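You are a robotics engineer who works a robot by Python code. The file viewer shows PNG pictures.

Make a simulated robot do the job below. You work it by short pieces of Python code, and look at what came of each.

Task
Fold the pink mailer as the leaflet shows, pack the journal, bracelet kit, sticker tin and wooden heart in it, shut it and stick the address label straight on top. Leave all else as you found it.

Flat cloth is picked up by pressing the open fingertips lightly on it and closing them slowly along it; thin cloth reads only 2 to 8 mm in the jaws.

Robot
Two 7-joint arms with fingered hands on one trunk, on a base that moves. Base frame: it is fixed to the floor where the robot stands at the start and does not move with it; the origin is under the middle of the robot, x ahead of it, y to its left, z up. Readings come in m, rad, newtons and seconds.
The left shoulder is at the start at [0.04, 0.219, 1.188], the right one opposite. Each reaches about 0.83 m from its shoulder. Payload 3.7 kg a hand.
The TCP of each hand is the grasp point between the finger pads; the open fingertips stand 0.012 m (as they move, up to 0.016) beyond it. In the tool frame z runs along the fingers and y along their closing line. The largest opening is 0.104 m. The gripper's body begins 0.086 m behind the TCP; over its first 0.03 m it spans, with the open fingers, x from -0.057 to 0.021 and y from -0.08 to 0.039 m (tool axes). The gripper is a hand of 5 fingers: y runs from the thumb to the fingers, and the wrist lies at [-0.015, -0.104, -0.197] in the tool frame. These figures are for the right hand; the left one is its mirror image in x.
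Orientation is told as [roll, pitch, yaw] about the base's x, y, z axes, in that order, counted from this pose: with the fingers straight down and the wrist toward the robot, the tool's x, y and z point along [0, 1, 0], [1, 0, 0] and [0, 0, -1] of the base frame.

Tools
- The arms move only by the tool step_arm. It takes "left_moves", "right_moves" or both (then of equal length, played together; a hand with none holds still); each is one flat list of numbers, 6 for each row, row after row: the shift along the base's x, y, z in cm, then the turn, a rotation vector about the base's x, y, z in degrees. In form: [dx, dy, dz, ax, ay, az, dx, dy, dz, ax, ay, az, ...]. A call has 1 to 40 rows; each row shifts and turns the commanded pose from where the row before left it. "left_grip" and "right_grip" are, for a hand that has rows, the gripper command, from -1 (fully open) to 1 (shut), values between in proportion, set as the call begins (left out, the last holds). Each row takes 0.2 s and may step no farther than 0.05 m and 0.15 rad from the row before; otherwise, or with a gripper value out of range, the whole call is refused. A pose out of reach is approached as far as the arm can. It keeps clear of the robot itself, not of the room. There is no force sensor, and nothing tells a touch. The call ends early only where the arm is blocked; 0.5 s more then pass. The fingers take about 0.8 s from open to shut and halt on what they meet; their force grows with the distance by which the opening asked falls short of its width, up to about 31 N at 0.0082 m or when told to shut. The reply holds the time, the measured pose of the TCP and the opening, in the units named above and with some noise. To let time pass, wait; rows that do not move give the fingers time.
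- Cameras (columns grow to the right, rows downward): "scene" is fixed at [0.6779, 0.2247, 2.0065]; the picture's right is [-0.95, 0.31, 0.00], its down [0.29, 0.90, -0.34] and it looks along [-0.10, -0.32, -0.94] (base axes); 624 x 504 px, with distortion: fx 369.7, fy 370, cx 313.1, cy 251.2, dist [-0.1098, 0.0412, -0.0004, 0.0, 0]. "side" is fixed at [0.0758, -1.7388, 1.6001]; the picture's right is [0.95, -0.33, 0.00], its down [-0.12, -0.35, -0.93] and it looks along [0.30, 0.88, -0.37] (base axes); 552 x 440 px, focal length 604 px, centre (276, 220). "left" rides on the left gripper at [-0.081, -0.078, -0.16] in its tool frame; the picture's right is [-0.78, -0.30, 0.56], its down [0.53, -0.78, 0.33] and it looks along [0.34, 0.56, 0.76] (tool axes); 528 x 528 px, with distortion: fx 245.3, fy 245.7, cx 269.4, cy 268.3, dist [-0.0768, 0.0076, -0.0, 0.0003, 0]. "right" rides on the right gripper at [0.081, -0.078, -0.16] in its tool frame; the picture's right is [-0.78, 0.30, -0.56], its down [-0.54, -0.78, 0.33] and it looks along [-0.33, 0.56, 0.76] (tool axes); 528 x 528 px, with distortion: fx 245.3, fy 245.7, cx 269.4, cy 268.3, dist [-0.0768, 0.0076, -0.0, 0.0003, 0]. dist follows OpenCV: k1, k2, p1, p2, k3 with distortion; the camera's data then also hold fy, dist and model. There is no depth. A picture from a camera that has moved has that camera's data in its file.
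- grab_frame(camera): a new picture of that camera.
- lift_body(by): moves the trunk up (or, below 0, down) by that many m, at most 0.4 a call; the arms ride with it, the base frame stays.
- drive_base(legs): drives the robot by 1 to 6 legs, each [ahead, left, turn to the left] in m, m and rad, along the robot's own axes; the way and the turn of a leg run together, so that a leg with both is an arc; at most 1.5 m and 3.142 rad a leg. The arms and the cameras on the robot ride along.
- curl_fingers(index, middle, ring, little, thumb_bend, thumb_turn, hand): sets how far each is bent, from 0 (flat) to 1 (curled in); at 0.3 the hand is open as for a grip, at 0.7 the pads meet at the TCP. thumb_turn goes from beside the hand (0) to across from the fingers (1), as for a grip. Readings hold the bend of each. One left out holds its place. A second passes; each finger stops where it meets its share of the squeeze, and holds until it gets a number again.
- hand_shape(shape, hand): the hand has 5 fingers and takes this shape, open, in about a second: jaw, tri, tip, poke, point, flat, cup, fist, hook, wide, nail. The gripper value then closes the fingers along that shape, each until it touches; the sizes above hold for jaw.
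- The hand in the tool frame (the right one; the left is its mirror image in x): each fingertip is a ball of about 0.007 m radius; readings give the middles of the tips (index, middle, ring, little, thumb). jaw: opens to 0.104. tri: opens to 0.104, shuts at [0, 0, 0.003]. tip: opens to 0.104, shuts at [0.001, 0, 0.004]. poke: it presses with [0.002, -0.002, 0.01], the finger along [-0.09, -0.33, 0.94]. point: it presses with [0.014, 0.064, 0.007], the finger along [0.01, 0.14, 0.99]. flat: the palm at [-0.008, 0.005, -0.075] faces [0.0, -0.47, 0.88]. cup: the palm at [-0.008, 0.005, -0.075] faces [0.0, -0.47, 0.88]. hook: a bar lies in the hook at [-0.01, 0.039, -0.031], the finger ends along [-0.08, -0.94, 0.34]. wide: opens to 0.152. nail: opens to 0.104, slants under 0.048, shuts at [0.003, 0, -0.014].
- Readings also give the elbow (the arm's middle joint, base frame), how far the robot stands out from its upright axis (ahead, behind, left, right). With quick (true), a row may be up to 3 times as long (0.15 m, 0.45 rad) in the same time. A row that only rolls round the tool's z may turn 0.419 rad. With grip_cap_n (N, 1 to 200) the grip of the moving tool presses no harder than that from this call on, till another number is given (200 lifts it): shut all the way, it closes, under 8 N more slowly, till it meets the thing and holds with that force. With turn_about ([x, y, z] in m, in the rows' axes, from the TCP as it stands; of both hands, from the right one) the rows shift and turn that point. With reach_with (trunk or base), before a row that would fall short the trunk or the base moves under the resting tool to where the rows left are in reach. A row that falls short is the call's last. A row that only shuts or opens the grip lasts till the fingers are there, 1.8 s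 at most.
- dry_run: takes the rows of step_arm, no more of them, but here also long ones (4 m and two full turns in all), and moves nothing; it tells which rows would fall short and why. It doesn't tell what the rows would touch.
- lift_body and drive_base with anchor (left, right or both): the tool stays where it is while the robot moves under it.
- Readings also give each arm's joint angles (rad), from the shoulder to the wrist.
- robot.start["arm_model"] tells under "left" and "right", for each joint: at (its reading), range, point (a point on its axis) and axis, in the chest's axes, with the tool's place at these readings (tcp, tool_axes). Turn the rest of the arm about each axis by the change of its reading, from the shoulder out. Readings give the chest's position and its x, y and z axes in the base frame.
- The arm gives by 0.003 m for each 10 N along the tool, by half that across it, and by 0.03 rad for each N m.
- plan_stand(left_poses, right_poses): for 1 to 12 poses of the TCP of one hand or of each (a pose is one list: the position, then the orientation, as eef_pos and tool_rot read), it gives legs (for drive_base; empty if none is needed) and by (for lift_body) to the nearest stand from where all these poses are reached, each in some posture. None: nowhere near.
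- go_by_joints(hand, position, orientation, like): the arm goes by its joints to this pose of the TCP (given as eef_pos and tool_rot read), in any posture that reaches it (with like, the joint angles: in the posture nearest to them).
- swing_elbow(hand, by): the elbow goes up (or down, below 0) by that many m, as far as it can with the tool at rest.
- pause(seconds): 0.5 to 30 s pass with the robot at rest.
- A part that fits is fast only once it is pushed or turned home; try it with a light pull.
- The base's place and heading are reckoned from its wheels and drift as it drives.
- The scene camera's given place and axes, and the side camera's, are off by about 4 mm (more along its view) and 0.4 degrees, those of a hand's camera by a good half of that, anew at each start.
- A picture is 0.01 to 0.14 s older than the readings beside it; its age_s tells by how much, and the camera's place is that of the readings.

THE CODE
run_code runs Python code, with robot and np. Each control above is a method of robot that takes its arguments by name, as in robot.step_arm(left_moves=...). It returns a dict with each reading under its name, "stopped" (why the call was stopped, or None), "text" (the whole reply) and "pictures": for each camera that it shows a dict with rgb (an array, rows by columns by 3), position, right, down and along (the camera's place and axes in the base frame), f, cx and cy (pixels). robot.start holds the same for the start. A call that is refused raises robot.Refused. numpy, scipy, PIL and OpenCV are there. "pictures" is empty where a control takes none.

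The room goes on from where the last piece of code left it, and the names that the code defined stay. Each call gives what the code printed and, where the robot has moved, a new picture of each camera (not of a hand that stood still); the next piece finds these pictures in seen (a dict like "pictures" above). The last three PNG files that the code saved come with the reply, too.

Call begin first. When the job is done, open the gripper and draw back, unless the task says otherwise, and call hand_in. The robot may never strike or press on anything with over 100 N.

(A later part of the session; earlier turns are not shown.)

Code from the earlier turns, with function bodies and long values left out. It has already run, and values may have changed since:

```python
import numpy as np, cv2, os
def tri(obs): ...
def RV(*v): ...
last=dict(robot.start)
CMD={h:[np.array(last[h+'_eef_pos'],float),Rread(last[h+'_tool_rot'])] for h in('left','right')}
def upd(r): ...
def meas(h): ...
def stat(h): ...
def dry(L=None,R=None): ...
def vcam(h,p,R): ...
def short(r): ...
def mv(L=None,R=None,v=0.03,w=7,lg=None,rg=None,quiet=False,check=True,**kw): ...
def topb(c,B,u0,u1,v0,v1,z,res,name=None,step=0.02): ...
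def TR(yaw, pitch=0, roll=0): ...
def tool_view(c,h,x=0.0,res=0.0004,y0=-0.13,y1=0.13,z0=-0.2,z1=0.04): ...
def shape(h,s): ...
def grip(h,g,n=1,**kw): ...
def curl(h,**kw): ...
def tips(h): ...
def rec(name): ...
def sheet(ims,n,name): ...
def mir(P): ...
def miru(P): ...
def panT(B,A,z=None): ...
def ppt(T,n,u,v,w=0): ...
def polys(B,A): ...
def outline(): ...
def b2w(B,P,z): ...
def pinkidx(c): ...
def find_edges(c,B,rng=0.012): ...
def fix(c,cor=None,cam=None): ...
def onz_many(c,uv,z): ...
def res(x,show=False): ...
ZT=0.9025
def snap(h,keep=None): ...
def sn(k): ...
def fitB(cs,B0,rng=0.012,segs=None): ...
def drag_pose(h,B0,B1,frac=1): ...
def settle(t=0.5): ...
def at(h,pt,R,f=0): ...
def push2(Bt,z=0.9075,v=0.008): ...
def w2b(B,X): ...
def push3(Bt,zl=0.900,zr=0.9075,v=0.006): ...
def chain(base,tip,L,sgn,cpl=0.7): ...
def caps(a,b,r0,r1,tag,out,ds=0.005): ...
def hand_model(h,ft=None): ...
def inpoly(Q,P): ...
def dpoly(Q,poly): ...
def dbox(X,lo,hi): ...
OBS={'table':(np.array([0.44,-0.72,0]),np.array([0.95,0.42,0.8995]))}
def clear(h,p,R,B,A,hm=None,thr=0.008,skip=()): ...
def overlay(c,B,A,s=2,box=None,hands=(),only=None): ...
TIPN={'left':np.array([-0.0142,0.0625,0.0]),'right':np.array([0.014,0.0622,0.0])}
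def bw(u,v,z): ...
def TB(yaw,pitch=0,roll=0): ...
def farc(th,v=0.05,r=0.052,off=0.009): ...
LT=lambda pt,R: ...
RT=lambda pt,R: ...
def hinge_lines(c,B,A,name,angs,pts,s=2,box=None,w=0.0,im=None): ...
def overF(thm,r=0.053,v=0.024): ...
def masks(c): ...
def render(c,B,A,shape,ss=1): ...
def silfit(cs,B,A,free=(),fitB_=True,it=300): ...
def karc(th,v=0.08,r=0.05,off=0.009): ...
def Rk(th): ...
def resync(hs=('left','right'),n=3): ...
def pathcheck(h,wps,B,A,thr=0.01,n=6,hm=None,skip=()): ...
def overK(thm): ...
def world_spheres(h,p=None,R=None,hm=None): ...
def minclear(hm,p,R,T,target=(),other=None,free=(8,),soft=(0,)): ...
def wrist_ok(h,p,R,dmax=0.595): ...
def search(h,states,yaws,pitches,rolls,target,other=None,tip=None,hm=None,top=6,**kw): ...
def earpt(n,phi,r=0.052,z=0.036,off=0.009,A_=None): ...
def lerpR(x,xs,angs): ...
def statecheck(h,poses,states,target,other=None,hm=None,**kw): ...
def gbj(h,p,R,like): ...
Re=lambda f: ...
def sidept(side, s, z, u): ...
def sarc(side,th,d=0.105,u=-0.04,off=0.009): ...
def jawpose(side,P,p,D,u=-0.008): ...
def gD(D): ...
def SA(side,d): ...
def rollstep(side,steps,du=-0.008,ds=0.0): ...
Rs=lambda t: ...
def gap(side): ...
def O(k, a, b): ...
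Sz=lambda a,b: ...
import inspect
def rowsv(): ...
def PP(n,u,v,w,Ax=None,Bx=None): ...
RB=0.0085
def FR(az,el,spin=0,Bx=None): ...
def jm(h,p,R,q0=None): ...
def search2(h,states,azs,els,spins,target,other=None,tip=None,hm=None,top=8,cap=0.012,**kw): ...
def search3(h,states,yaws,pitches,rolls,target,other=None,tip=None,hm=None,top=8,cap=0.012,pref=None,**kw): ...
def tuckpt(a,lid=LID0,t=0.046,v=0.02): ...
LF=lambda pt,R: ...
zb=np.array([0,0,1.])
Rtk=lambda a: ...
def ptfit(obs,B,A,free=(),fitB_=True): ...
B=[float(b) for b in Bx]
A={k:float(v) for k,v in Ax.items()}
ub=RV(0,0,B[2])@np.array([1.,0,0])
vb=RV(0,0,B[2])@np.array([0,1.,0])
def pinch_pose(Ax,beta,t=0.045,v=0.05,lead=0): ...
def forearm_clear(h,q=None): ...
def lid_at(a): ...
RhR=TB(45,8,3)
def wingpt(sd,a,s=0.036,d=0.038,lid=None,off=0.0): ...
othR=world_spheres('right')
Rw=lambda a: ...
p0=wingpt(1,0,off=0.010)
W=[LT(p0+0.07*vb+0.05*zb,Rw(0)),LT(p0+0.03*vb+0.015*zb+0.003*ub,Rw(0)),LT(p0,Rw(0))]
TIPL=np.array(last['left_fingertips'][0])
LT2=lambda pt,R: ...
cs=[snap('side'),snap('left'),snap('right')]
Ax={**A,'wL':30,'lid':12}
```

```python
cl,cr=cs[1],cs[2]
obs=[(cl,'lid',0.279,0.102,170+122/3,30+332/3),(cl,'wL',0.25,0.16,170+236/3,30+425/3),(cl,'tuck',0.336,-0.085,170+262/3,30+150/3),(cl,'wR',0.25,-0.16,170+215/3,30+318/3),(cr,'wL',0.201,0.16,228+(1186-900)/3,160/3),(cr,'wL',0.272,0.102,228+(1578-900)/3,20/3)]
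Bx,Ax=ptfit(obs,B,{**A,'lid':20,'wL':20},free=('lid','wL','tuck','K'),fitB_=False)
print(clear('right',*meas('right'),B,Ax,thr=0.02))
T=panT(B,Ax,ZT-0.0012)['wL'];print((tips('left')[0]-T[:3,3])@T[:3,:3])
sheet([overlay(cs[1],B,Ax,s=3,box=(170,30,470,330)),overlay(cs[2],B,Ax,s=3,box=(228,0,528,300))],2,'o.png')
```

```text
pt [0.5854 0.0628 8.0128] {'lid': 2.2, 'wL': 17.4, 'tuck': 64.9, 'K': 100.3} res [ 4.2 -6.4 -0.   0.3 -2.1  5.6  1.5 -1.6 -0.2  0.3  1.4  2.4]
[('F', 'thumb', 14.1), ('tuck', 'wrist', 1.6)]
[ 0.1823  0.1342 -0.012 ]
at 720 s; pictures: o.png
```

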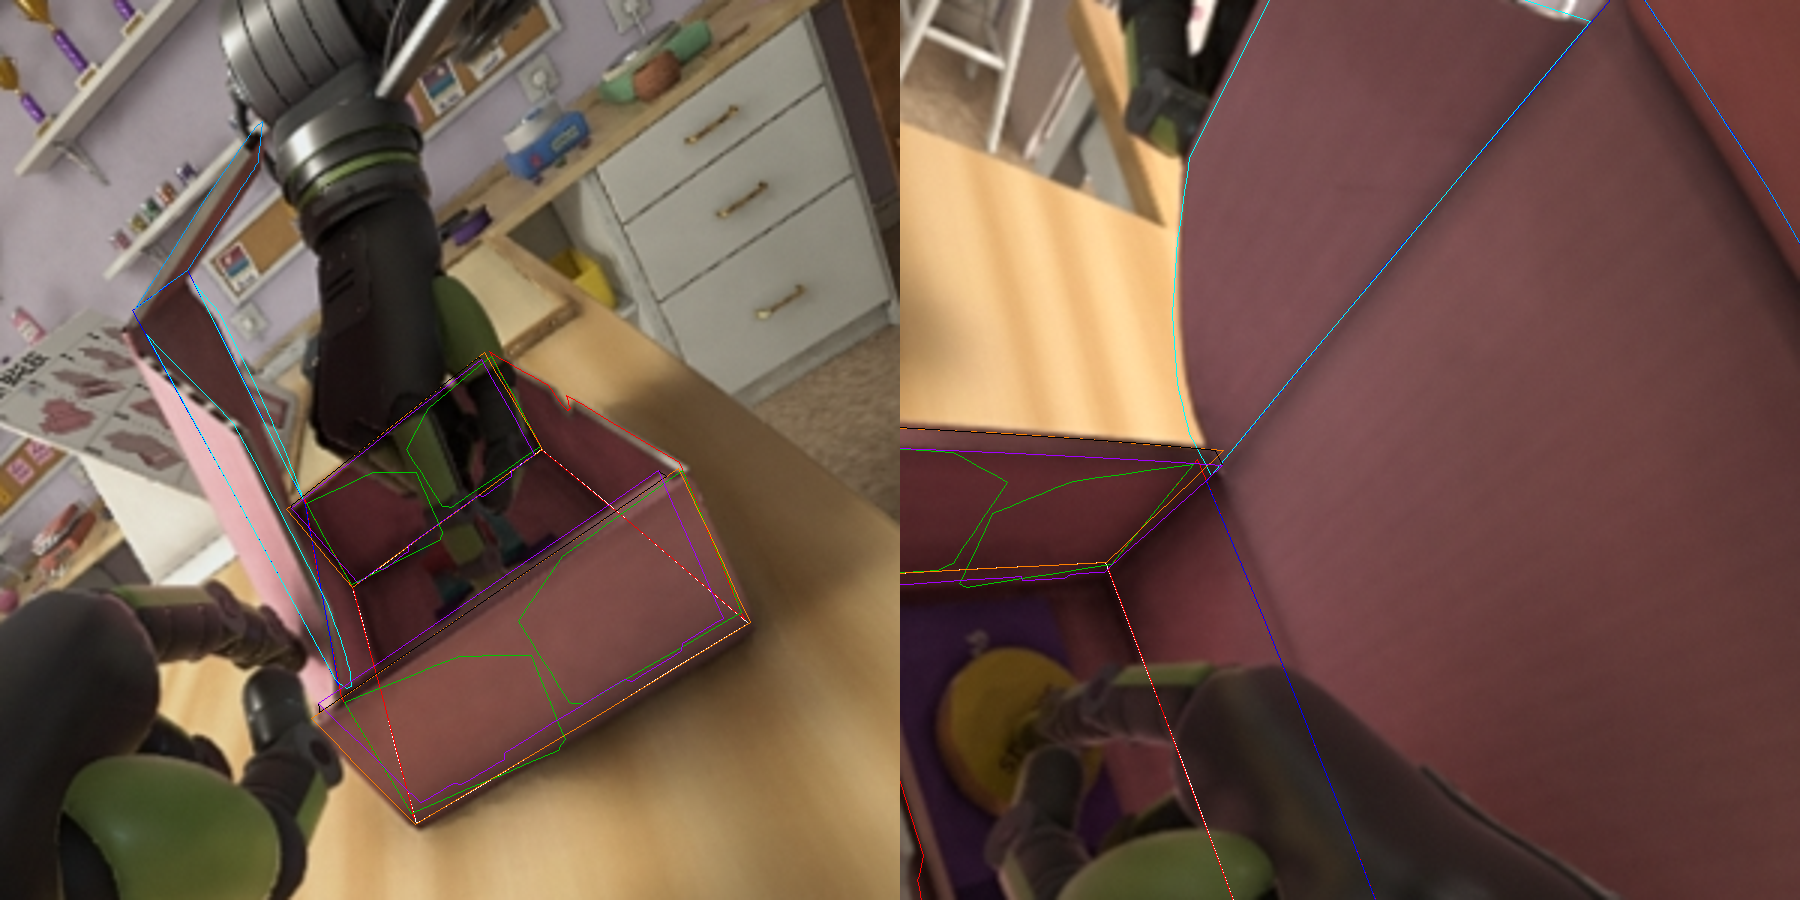

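```python
LT2=lambda pt,R:at('left',np.array(pt)+[0,-0.0015,0.0],R,TIPN['left'])
mv(L=[LT2(wingpt(1,a,s=s,d=d,lid=9),Rw(a)) for a,s,d in ((44,0.040,0.040),(50,0.042,0.042),(58,0.044,0.043),(66,0.046,0.043),(74,0.048,0.043))],v=0.004)
print(tips('left')[0]-wingpt(1,74,0.048,0.043,lid=9),last['left_fingertips'][0]); stat('right')
cs=[snap('side'),snap('left'),snap('right')]
Ax={**A,'wL':62,'lid':14,'K':90}
sheet([overlay(cs[1],B,Ax,s=3,box=(170,30,470,330)),overlay(cs[2],B,Ax,s=3,box=(228,0,528,300))],2,'o.png')
```

```text
left pos [0.5985 0.2464 0.9853] rpy [ -0.5 -24.9 -78.9] err mm [-0.3  1.9 -0.6] deg [-0.4  0.4 -0. ] w 0.0001 elb [0.3078, 0.5091, 1.0661]
[-0.0026 -0.0004  0.001 ] [-0.0168, 0.0635, -0.0009]
right pos [0.545  0.0436 0.9349] rpy [ 3.3  6.6 53.3] err mm [-0.5  4.1  3.5] deg [ 1.3 -0.6  0.2] w 0.0001 elb [0.3966, -0.3087, 1.1301]
at 722 s; pictures: scene, left, side, o.png
```

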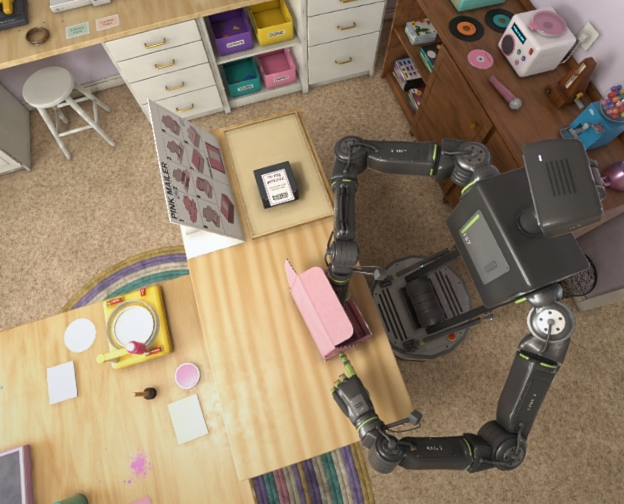

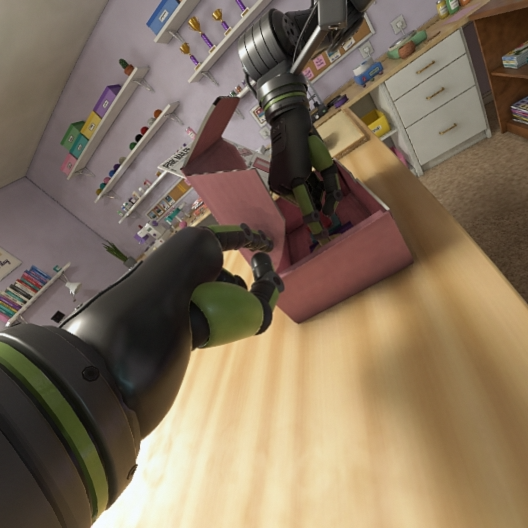

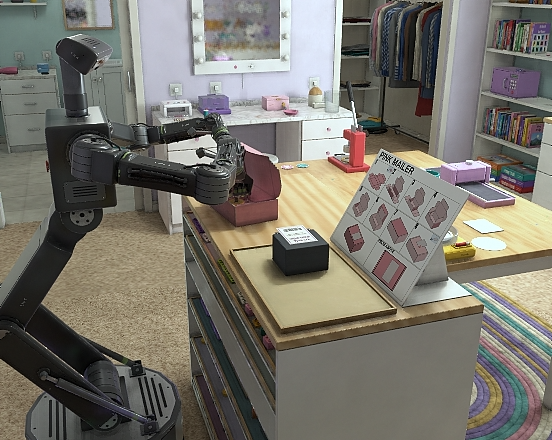

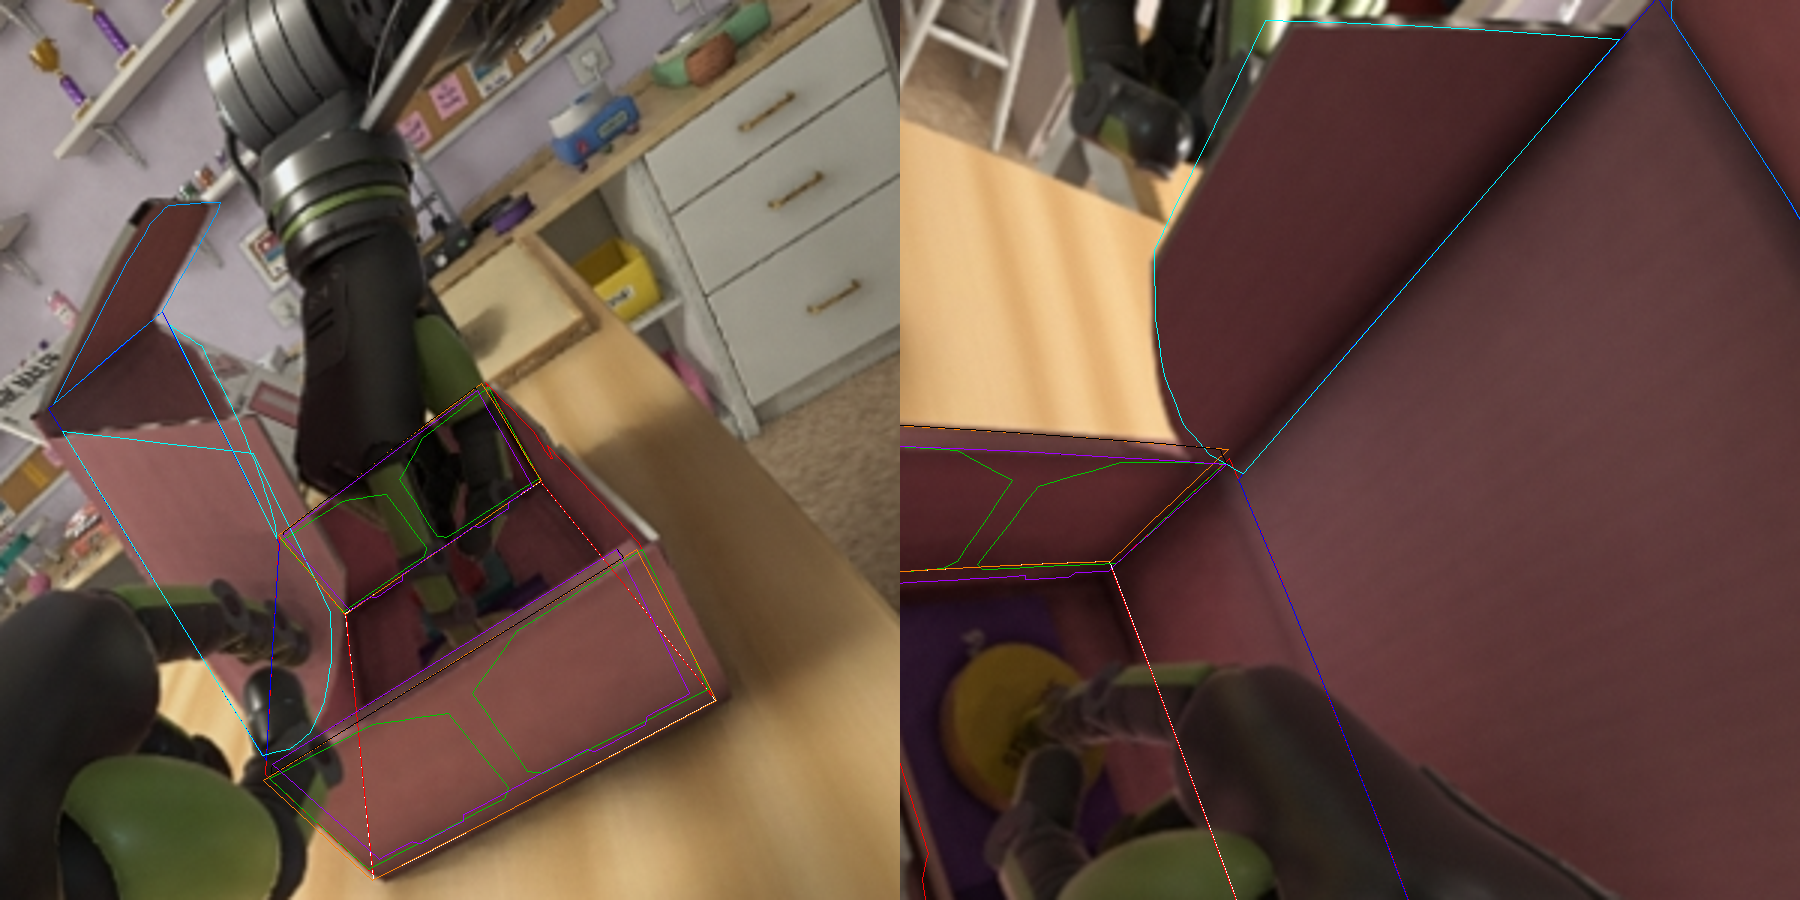

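```python
mv(L=[LT2(wingpt(1,a,s=s,d=d,lid=10),Rw(a)) for a,s,d in ((84,0.049,0.043),(96,0.05,0.043))],v=0.004)
cs=[snap('side'),snap('left'),snap('right')]
Bx=[0.5815,0.0632,8.0];Ax={**A,'wL':97,'lid':10,'K':90}
sheet([overlay(cs[1],Bx,Ax,s=3,box=(170,30,470,330)),overlay(cs[2],Bx,Ax,s=3,box=(228,0,528,300))],2,'o.png')
mv(L=[LT2(wingpt(1,a,s=0.05,d=0.043,lid=10,off=o),Rw(90)) for a,o in ((80,0),(65,0.002),(60,0.02))],v=0.008)
mv(L=(np.array([0.54,0.33,1.10]),TR(-40)))
```

```text
left pos [0.5938 0.2319 0.9845] rpy [ -0.4 -25.5 -76.8] err mm [ 0.5  4.2 -1.5] deg [-0.6  0.2  0. ] w 0.0961 elb [0.2999, 0.5119, 1.062]
left pos [0.6079 0.2736 0.9882] rpy [ -0.1 -25.1 -77.4] err mm [-0.3  1.2 -1.1] deg [-0.2  0.   0.1] w 0.0961 elb [0.3007, 0.5161, 1.0695]
left pos [0.5395 0.3301 1.0991] rpy [ -0.3  -0.2 -39.8] err mm [-0.5  0.1 -0.9] deg [-0.3  0.1  0.2] w 0.0961 elb [0.2143, 0.5568, 1.2941]
at 729 s; pictures: scene, left, side, o.png
```

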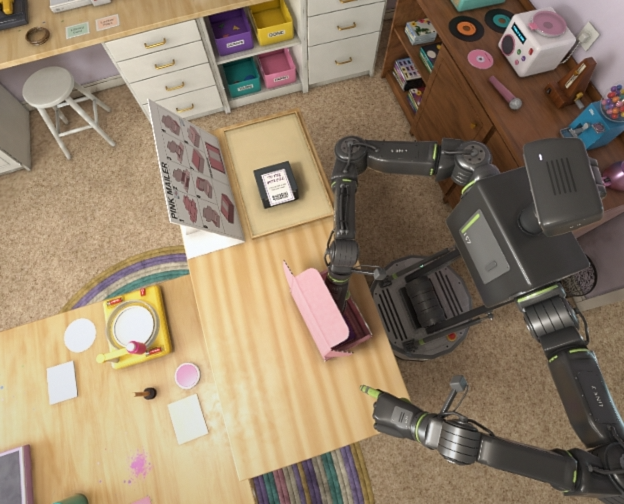

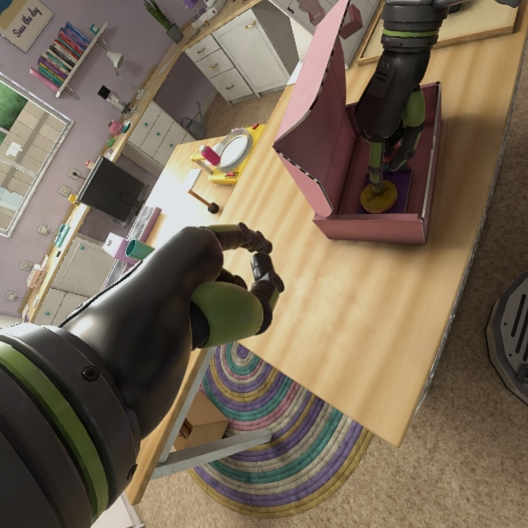

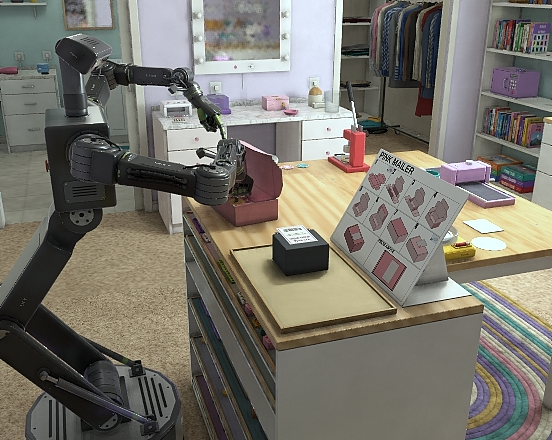

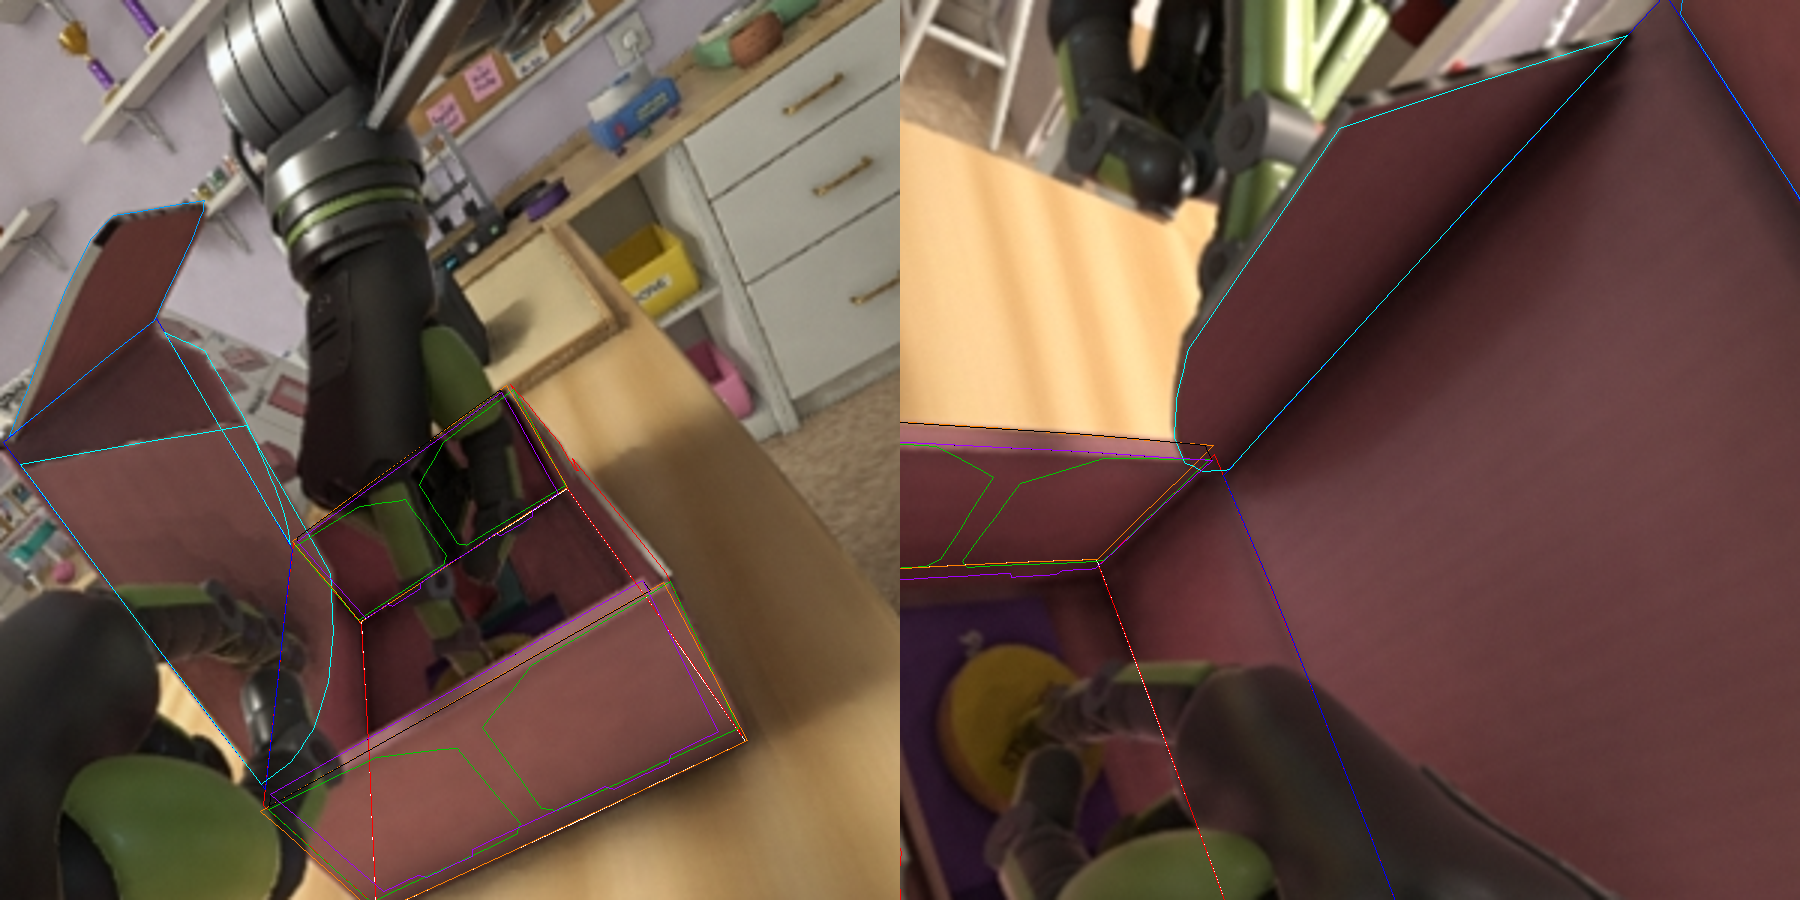

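```python
B=[0.5815,0.0632,8.0];A.update(K=90.0,lid=9.0,wL=60.0)
W=[RT(bw(-0.009,0.036,0.04),RhR),RT(bw(-0.02,0.02,0.10),RhR),RT(bw(-0.04,-0.05,0.13),RhR),(np.array([0.47,-0.14,1.12]),TR(35))]
pathcheck('right',W,B,A,thr=0.012)
mv(R=W[0],v=0.01); mv(R=W[1:])
mv(L=(np.array([0.50,0.36,1.12]),TR(-45)))
x,y,hd=last['robot x, y, heading'];d=np.array([0.143,0.003])-[x,y]
r=upd(robot.drive_base(legs=[[float(d[0]),float(d[1]),0.0],[0,0,0.135]]))
print(r['stopped'],last['robot x, y, heading'],last['chest position'])
resync()
stat('left');stat('right')
cs=[snap('scene'),snap('left'),snap('right')]
sheet([overlay(cs[1],B,A,s=1.7),overlay(cs[2],B,A,s=1.7)],2,'o.png')
print(last['left_joint angles'],last['right_joint angles'])
```

```text
right near: {(1, 'tuck', 'palm'): 6.6, (2, 'tuck', 'palm'): 4.8, (2, 'tuck', 'little'): 9.4}
right pos [0.5414 0.0416 0.9494] rpy [ 3.1  8.  52.9] err mm [-0.2  1.7 -1. ] deg [ 0.   0.1 -0.1] w 0.0001 elb [0.3975, -0.3055, 1.1358]
right pos [ 0.4693 -0.1389  1.1186] rpy [-0.1  0.1 34.8] err mm [-0.7  1.1 -1.4] deg [-0.2  0.  -0.2] w 0.0957 elb [0.2616, -0.4437, 1.2003]
left pos [0.4997 0.3608 1.1197] rpy [ -0.2  -0.5 -44.8] err mm [-0.3  0.8 -0.3] deg [-0.5 -0.2  0.2] w 0.0961 elb [0.1846, 0.5794, 1.2492]
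None [0.1455, 0.0065, 0.141] [0.1434, 0.0052, 1.1747]
left pos [0.5189 0.3606 1.119 ] rpy [ -0.3  -0.2 -37. ] err mm [-0.1 -0.1 -0. ] deg [-0. -0. -0.] w 0.0961 elb [0.176, 0.536, 1.2485]
right pos [ 0.5567 -0.1373  1.118 ] rpy [ 0.   0.2 42.8] err mm [-0.1  0.1 -0.9] deg [-0.1  0.1  0. ] w 0.0957 elb [0.3874, -0.4694, 1.2018]
[2.506, 1.307, -2.178, 1.908, -1.11, 1.154, 2.901] [1.702, 1.176, -1.166, 2.213, 1.639, -1.381, 0.483]
at 738 s; pictures: scene, right, left, side, o.png
```

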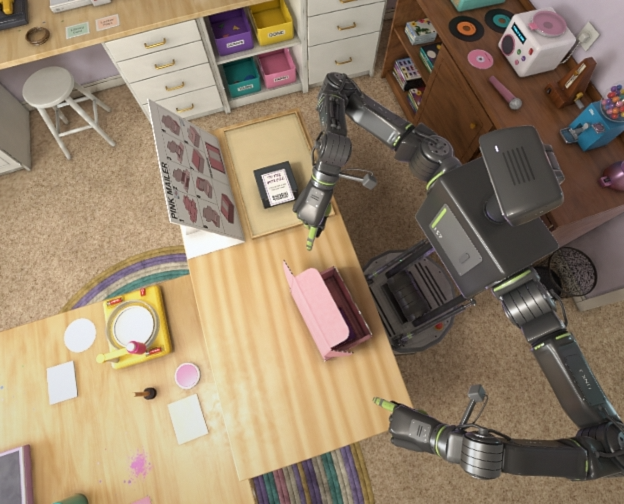

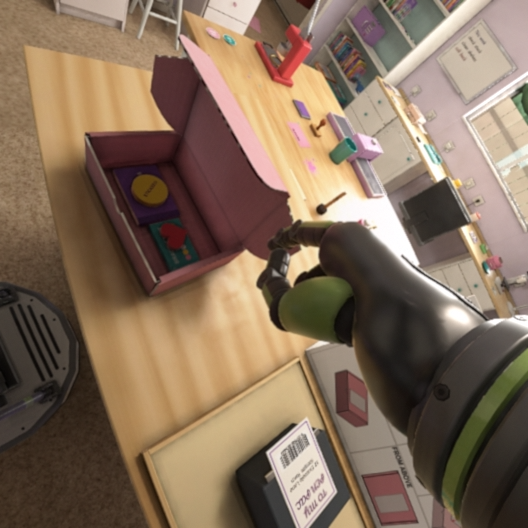

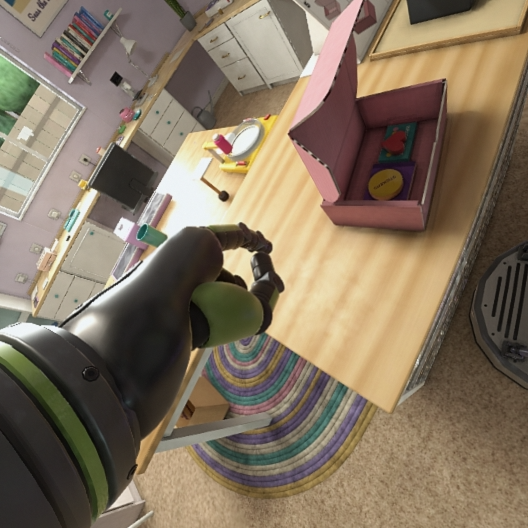

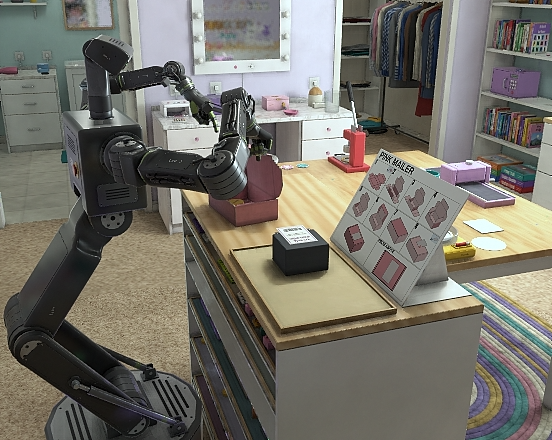

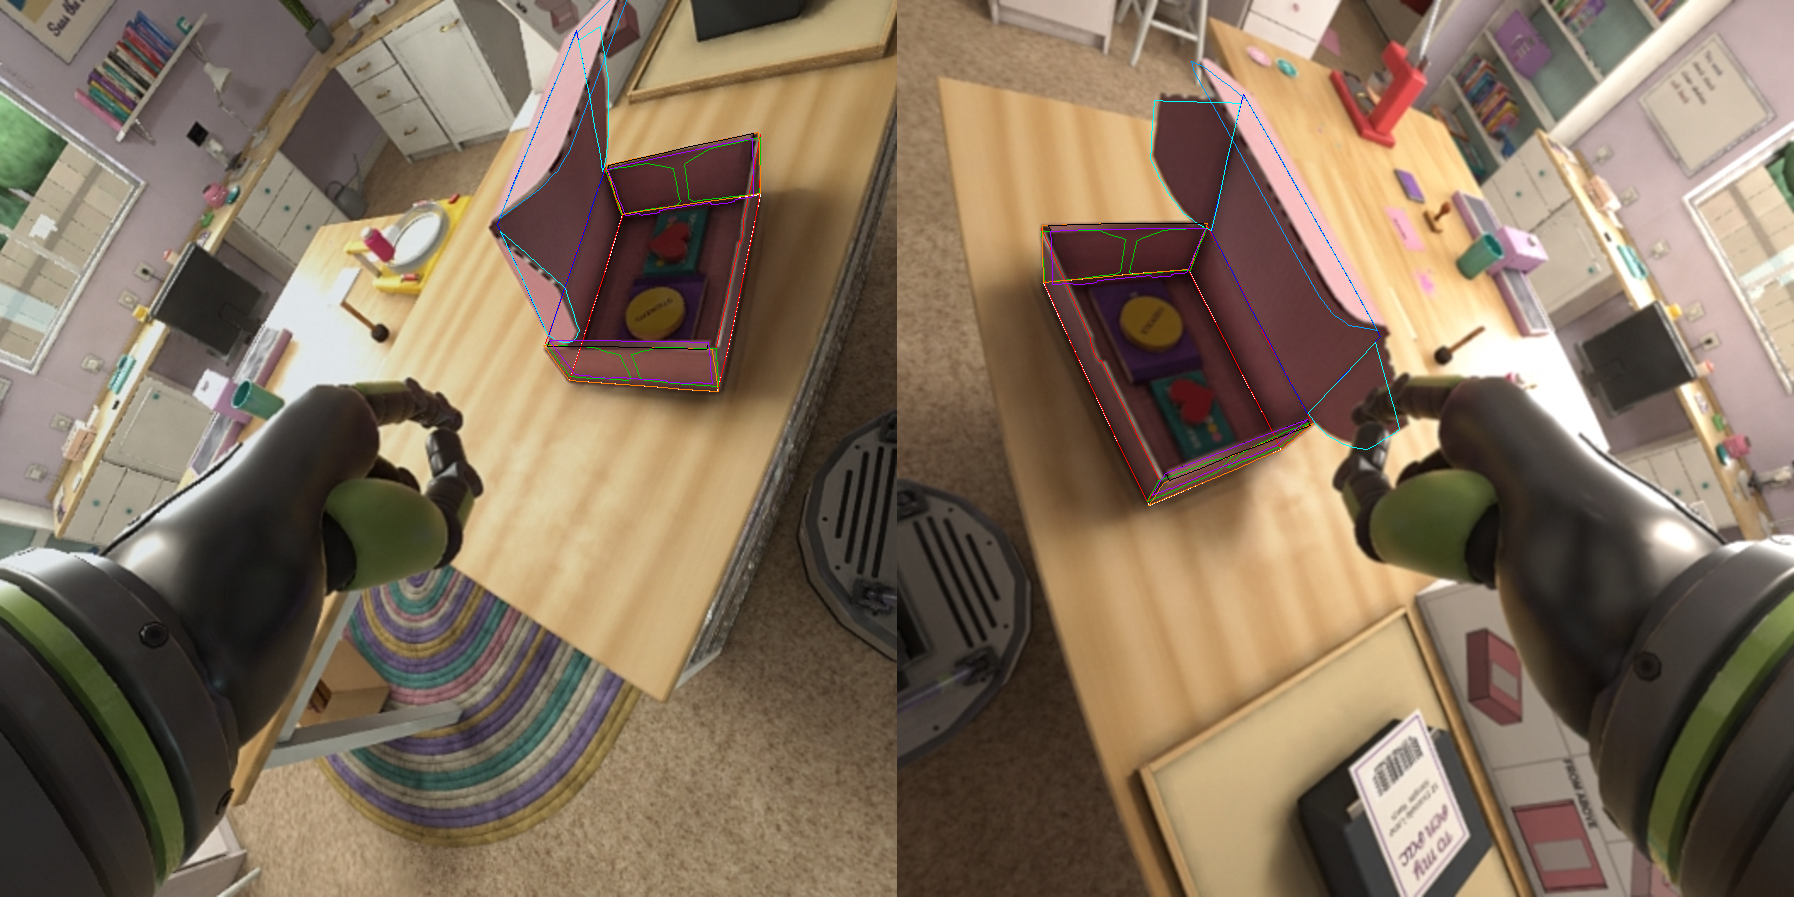

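```python
Bx,Ax=silfit(cs[1:],B,{**A,'tuck':56},free=('lid','tuck','wL'),it=500)
B=[0.5812,0.0628,8.0];A.update(lid=8.5,tuck=56.0,wL=58.0)
ub=RV(0,0,B[2])@np.array([1.,0,0]); vb=RV(0,0,B[2])@np.array([0,1.,0])
st=[(bw(-0.009,0.034,0.028),{**A,'lid':l}) for l in (8,14)]
out=search3('left',st,range(-65,-14,10),(-5,0,5,10),(-10,-5,0,5,10),(),top=8,cap=0.010,pref=(-45,8,0));
for rng in [(0,15,30),(45,70,95)]:
    print(rng)
    st=[(wingpt(-1,a),{**A,'wR':a}) for a in rng]
    search3('right',st,range(70,121,10),range(-30,1,10),(-20,-10,0,10,20),('wR',),top=6,cap=0.0085,pref=(95,-15,0))
```

```text
sil [0.584  0.0647 8.4503] {'F': 88.0, 'K': 90.0, 'eKL': 90.0, 'eFL': 90.0, 'eKR': 90.0, 'eFR': 90.0, 'oR': 90.0, 'sR': 90.0, 'iR': 90.0, 'oL': 90.0, 'sL': 90.0, 'iL': 90.0, 'lid': np.float64(7.7), 'tuck': np.float64(58.8), 'wL': np.float64(60.8)} 151
[12.5, -45, 10, 10, 'F:thumb'] q [ 2.28  0.37 -2.55  1.92 -0.83  0.42  2.98] e0.066 m0.02 wrist [0.46 0.17 1.16]
[13.0, -55, 10, 10, 'iL:ring'] q [ 2.28  0.38 -2.55  1.96 -0.96  0.38  2.98] e0.042 m0.02 wrist [0.48 0.19 1.16]
[9.4, -45, 10, 5, 'iL:ring'] q [ 2.26  0.4  -2.55  1.92 -0.8   0.4   2.98] e0.056 m0.02 wrist [0.47 0.18 1.16]
[9.4, -35, 10, 5, 'F:thumb'] q [ 2.25  0.4  -2.55  1.89 -0.68  0.42  2.98] e0.081 m0.02 wrist [0.46 0.16 1.16]
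[7.5, -35, 10, 10, 'F:thumb'] q [ 2.27  0.35 -2.55  1.89 -0.71  0.44  2.98] e0.090 m0.02 wrist [0.45 0.15 1.16]
[7.5, -55, 5, 10, 'iL:ring'] q [ 2.25  0.47 -2.55  1.99 -1.03  0.31  2.98] e0.046 m0.02 wrist [0.46 0.2  1.14]
[6.7, -35, 10, 0, 'iL:ring'] q [ 2.22  0.44 -2.55  1.9  -0.66  0.39  2.98] e0.071 m0.02 wrist [0.47 0.18 1.15]
[6.6, -25, 10, 0, 'F:thumb'] q [ 2.2   0.45 -2.55  1.89 -0.56  0.37  2.98] e0.096 m0.02 wrist [0.45 0.16 1.15]
(0, 15, 30)
[9.5, 120, 0, 0, 'wR:index'] q [ 1.48  0.39 -1.12  0.66  1.84 -1.9  -1.7 ] e0.000 m0.11 wrist [ 0.8  -0.18  1.2 ]
[8.3, 70, -20, 10, 'wR:index'] q [ 1.05  0.92 -0.91  1.41  2.1  -1.22 -0.91] e0.000 m0.76 wrist [ 0.69 -0.29  1.13]
[8.1, 80, -20, 0, 'wR:index'] q [ 1.06  0.89 -0.89  1.39  2.07 -1.25 -1.09] e0.000 m0.75 wrist [ 0.7  -0.29  1.13]
[8.1, 70, -30, 10, 'wR:index'] q [ 0.87  0.89 -0.74  1.38  2.19 -1.2  -1.06] e0.000 m0.68 wrist [ 0.69 -0.31  1.09]
[8.0, 90, -10, -10, 'wR:index'] q [ 1.2   0.87 -0.99  1.42  1.96 -1.3  -1.18] e0.000 m0.71 wrist [ 0.7  -0.26  1.17]
[8.0, 80, -30, 0, 'wR:index'] q [ 0.9   0.86 -0.73  1.35  2.16 -1.25 -1.22] e0.000 m0.70 wrist [ 0.7  -0.31  1.09]
(45, 70, 95)
[10.1, 80, -20, 0, 'wR:index'] q [ 1.02  0.98 -0.91  1.54  2.1  -1.18 -1.06] e0.000 m0.76 wrist [ 0.67 -0.29  1.13]
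[9.8, 80, -10, 0, 'wR:index'] q [ 1.19  0.96 -1.04  1.57  1.98 -1.24 -0.91] e0.000 m0.77 wrist [ 0.67 -0.26  1.17]
[10.0, 90, -20, -10, 'wR:index'] q [ 1.    0.95 -0.87  1.52  2.09 -1.2  -1.25] e0.000 m0.77 wrist [ 0.67 -0.29  1.13]
[9.6, 90, -10, -10, 'wR:index'] q [ 1.17  0.95 -1.01  1.57  1.97 -1.24 -1.12] e0.000 m0.77 wrist [ 0.67 -0.26  1.17]
[9.5, 90, 0, 0, 'wR:index'] q [ 1.33  0.82 -1.11  1.43  1.91 -1.47 -0.98] e0.000 m0.54 wrist [ 0.7  -0.22  1.2 ]
[9.7, 70, -20, 0, 'wR:index'] q [ 1.02  1.1  -0.99  1.73  2.06 -0.94 -0.88] e0.000 m0.79 wrist [ 0.63 -0.29  1.13]
at 738 s; pictures: none, as the robot has not moved
```

```python
mv(L=(np.array([0.52,0.47,1.17]),TR(-40)))
q,e,m=jm('left',np.array([0.52,0.47,1.17]),TR(-40),[1.3,1.0,-0.7,1.9,1.6,-1.5,0.2]);print(q,e,m)
gbj('left',np.array([0.52,0.47,1.17]),TR(-40),[float(x) for x in q])
RhL2=TB(-50,10,8)
W=[LT(bw(-0.06,0.17,0.17),RhL2),LT(bw(-0.045,0.05,0.12),RhL2),LT(bw(-0.035,0.036,0.075),RhL2),LT(bw(-0.012,0.034,0.040),RhL2)]
pathcheck('left',W,B,A,thr=0.012)
dry(L=W);
```

```text
left pos [0.5207 0.4705 1.17  ] rpy [  0.3  -0.3 -40.1] err mm [0.7 0.5 0. ] deg [ 0.1 -0.4 -0.1] w 0.0961 elb [0.178, 0.5367, 1.2513]
[ 1.3739  1.1855 -0.5962  1.4765  1.763  -1.795  -0.471 ] 2.7719725569797854e-05 0.21209033496418317
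None [1.421, 1.194, -0.628, 1.463, 1.777, -1.805, -0.473]
left pos [0.5204 0.4701 1.1701] rpy [  0.1   0.2 -40. ] err mm [0.4 0.1 0.1] deg [0.2 0.1 0. ] w 0.0961 elb [0.2359, 0.5339, 1.1642]
left near: {}
every row is in reach
left fingertips at the last pose, as now bent (base frame): [[0.565, 0.094, 0.943], [0.532, 0.145, 1.014], [0.54, 0.157, 1.022], [0.549, 0.165, 1.027], [0.539, 0.108, 0.974]]
at 745 s; pictures: scene, left, side
```

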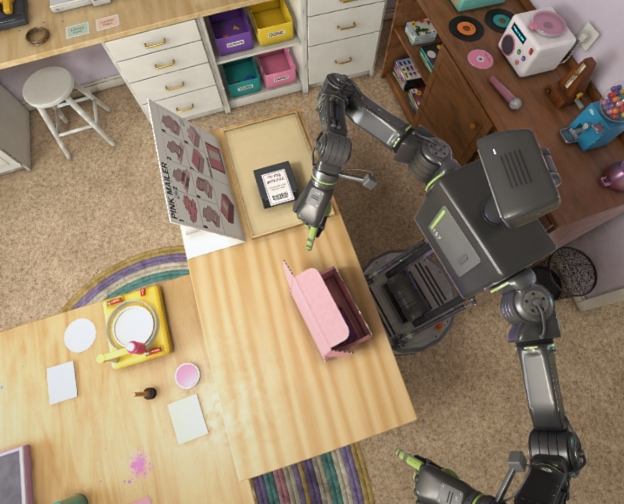

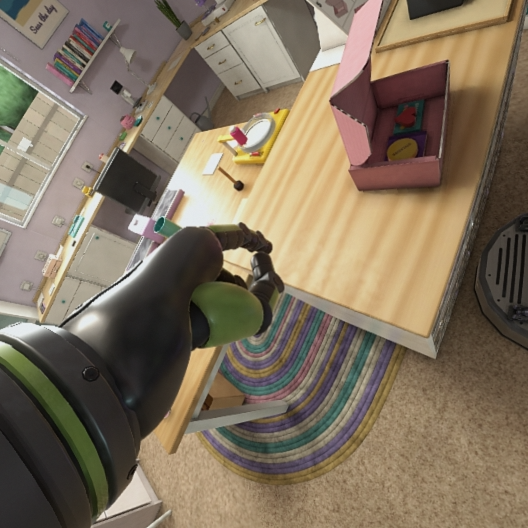

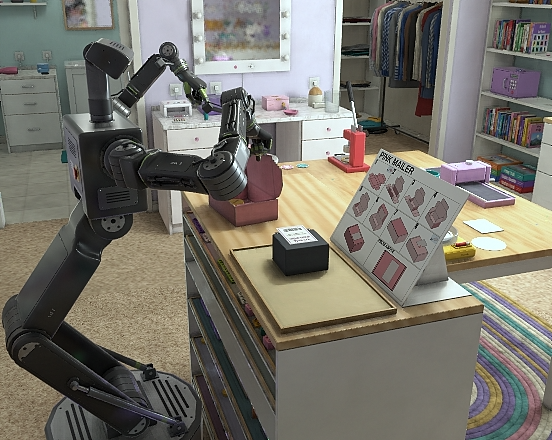

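```python
mv(L=W[:3]); mv(L=W[3],v=0.012)
for z in (0.032,0.026,0.0215):
    mv(L=LT(bw(-0.010,0.033,z),RhL2),quiet=True); settle(0.5)
    print(z,(meas('left')[0]-CMD['left'][0])*1000,w2b(B,tips('left')[0]),last['left_fingertips'][0])
Rwr=lambda a:lerpR(a,[0,45,95],[(97,-15,0),(88,-18,0),(82,-20,0)])
p0=wingpt(-1,0,off=0.010)
WR=[RT(p0-0.09*vb+0.07*zb-0.04*ub,Rwr(0)),RT(p0-0.07*vb+0.04*zb+0.003*ub,Rwr(0)),RT(p0-0.03*vb+0.015*zb+0.003*ub,Rwr(0)),RT(p0,Rwr(0))]
pathcheck('right',WR,B,A,thr=0.015)
dry(R=WR);
cs=[snap('side'),snap('left'),snap('right')]
sheet([overlay(cs[1],B,A,s=1.7),overlay(cs[2],B,A,s=1.7)],2,'o.png')
```

```text
left pos [0.5054 0.1448 0.99  ] rpy [  8.  10. -42.] err mm [-0.1 -0.2 -0.3] deg [-0. -0. -0.] w 0.0961 elb [0.3704, 0.4444, 1.0966]
left pos [0.5305 0.1469 0.9553] rpy [  8.  10. -42.] err mm [2.  0.7 0. ] deg [-0. -0. -0.] w 0.0961 elb [0.3667, 0.4441, 1.0803]
0.032 [ 0.6721 -0.0928 -0.3992] [[-0.0091  0.032   0.0333]] [-0.0143, 0.063, -0.0018]
0.026 [0.1721 0.0072 2.6008] [[-0.0091  0.0336  0.0299]] [-0.0131, 0.0623, -0.0003]
0.0215 [ 1.9721 -1.1928  4.9008] [[-0.0072  0.0317  0.0278]] [-0.0132, 0.0628, 0.0004]
right near: {(0, 'leaf', 'palm'): -4.7, (0, 'leaf', 'wrist'): -5.4, (1, 'leaf', 'little'): 14.1, (1, 'leaf', 'palm'): -31.3, (1, 'leaf', 'wrist'): -45.2, (1, 'leaf', 'ltip'): 12.6, (1, 'leaf', 'thumb'): 0.4, (1, 'leaf', 'cam'): 4.0, (2, 'leaf', 'thumb'): 4.7, (2, 'leaf', 'palm'): -23.6, (2, 'leaf', 'wrist'): -55.3, (2, 'leaf', 'cam'): -14.0, (3, 'leaf', 'palm'): 13.5, (3, 'leaf', 'wrist'): -59.6, (3, 'leaf', 'cam'): -11.9, (3, 'wR', 'itip'): 10.1, (3, 'wR', 'index'): 11.3}
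every row is in reach
right fingertips at the last pose, as now bent (base frame): [[0.684, -0.064, 1.009], [0.729, -0.137, 1.046], [0.744, -0.138, 1.051], [0.756, -0.135, 1.053], [0.691, -0.103, 1.026]]
at 754 s; pictures: scene, left, side, o.png
```

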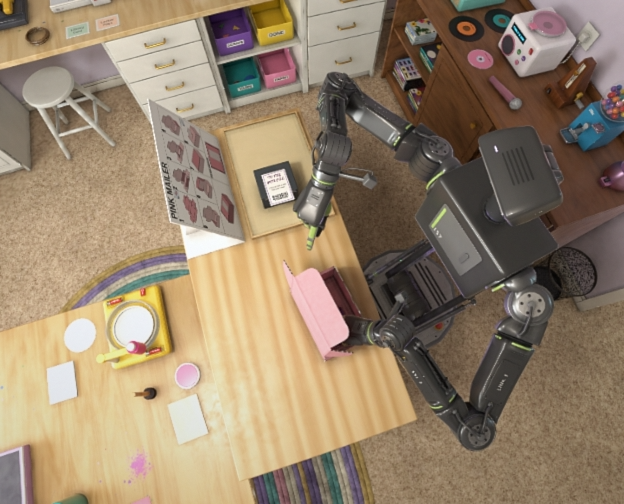

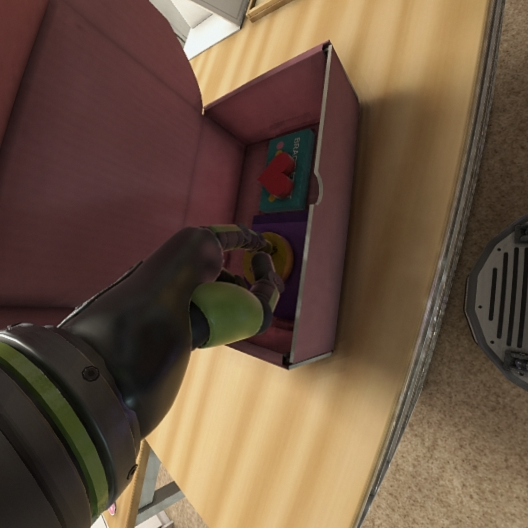

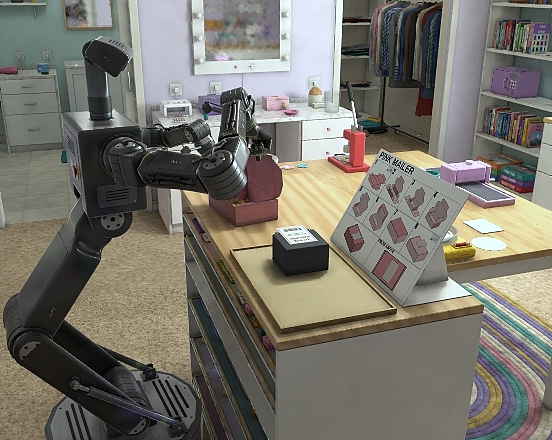

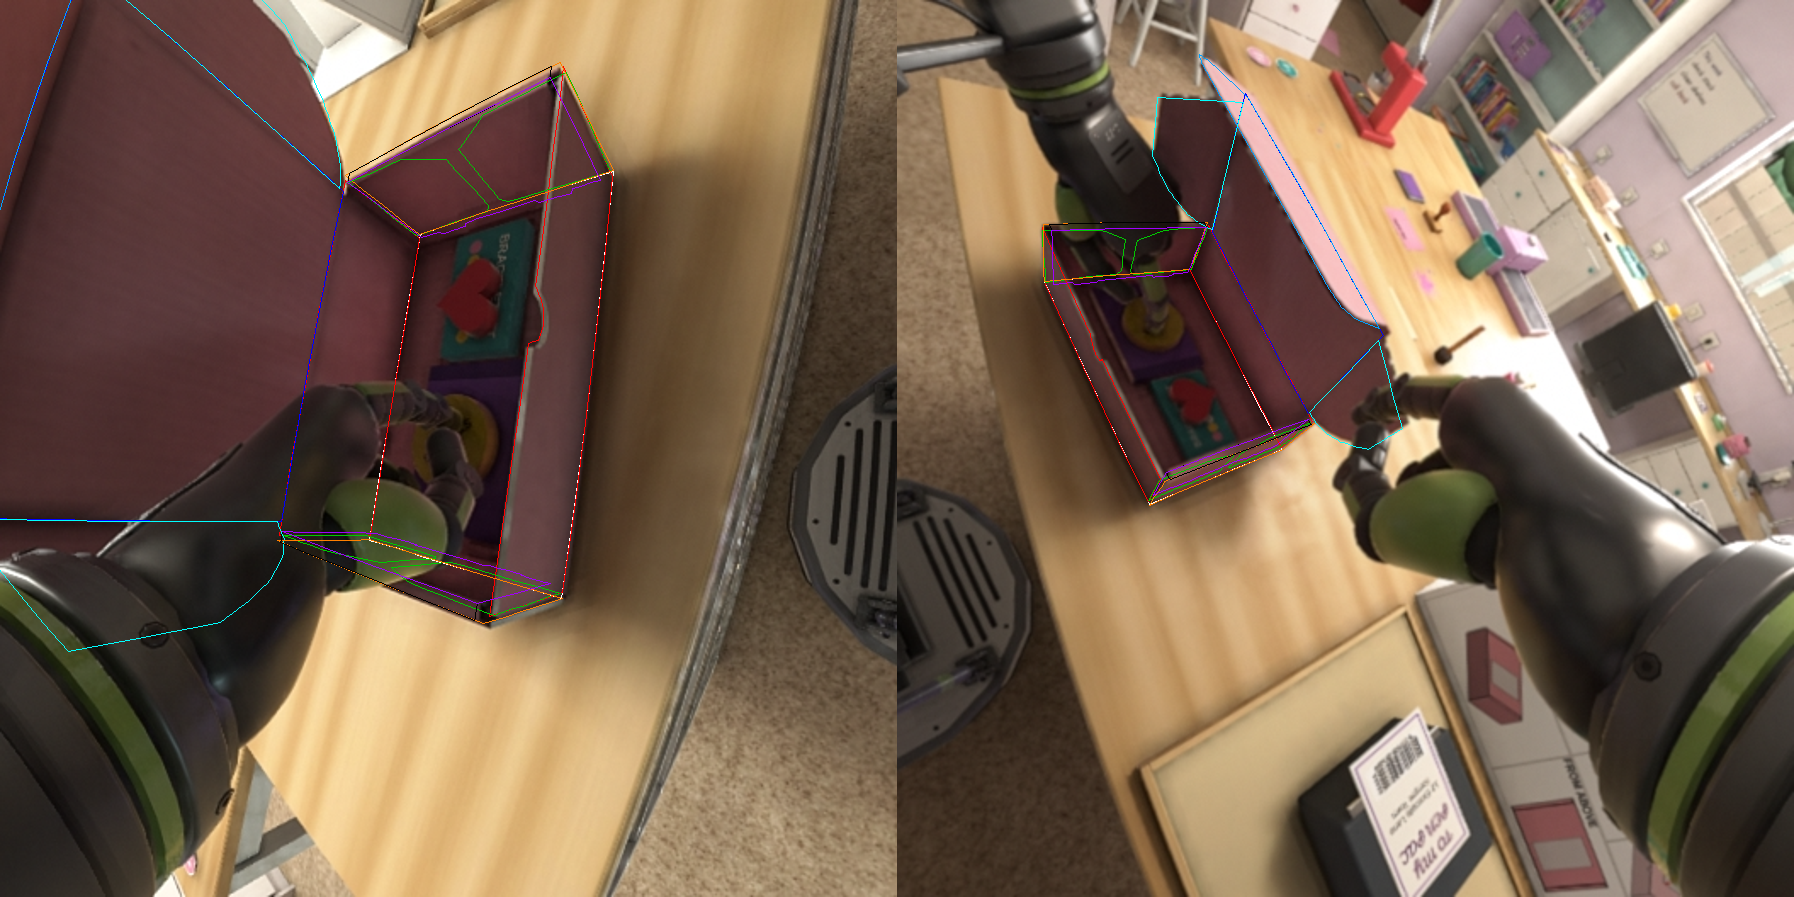

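```python
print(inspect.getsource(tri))
sc=snap('scene');sd_=snap('side')
for a,b in (((170,221),(382,148)),((245,241),(331,246)),((148,100),(467,197))):
    print(tri([(sc,*a),(sd_,*b)]))
```

```text
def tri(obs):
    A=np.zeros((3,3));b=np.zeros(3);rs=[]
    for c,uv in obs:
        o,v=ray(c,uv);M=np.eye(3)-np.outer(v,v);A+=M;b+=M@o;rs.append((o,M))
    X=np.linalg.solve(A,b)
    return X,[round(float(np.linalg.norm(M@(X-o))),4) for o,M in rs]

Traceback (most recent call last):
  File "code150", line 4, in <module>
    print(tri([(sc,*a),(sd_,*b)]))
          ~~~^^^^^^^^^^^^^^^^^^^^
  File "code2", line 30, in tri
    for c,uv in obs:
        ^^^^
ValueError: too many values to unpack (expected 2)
at 754 s; pictures: none, as the robot has not moved
```

```python
PL=[]
for a,b in (((170,221),(382,148)),((245,241),(331,246)),((148,100),(467,197))):
    X,e=tri([(sc,a),(sd_,b)]);PL.append(X);print(X,e)
top_,bot_=PL[0],PL[1]
del OBS['leaf']
for i,z in enumerate(np.arange(0.90,1.17,0.03)):
    x=np.interp(z,[bot_[2],top_[2]],[min(bot_[0],0.755),top_[0]])-0.012
    OBS['leaf%d'%i]=(np.array([x,-0.68,z]),np.array([0.96,-0.225,z+0.03]))
print([round(float(OBS['leaf%d'%i][0][0]),3) for i in range(9)])
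pathcheck('right',WR+[RT(wingpt(-1,a),Rwr(a)) for a in (0,30,60,95)],B,A,thr=0.03,skip=('wR','lid','K'));
```

```text
[ 0.9109 -0.246   1.1648] [0.0021, 0.0021]
[ 0.762  -0.2521  0.8841] [0.001, 0.001]
[ 0.9066 -0.6609  1.1568] [0.0015, 0.0015]
[0.752, 0.768, 0.785, 0.802, 0.818, 0.835, 0.852, 0.868, 0.885]
right near: {(6, 'oR', 'itip'): 26.4, (6, 'sR', 'itip'): 26.4, (6, 'iR', 'itip'): 29.4, (7, 'oR', 'index'): 24.8, (7, 'oR', 'itip'): 21.6, (7, 'sR', 'index'): 24.6, (7, 'sR', 'itip'): 21.3, (7, 'iR', 'itip'): 21.3, (7, 'eKR', 'itip'): 27.3, (7, 'iR', 'index'): 24.8}
at 754 s; pictures: none, as the robot has not moved
```

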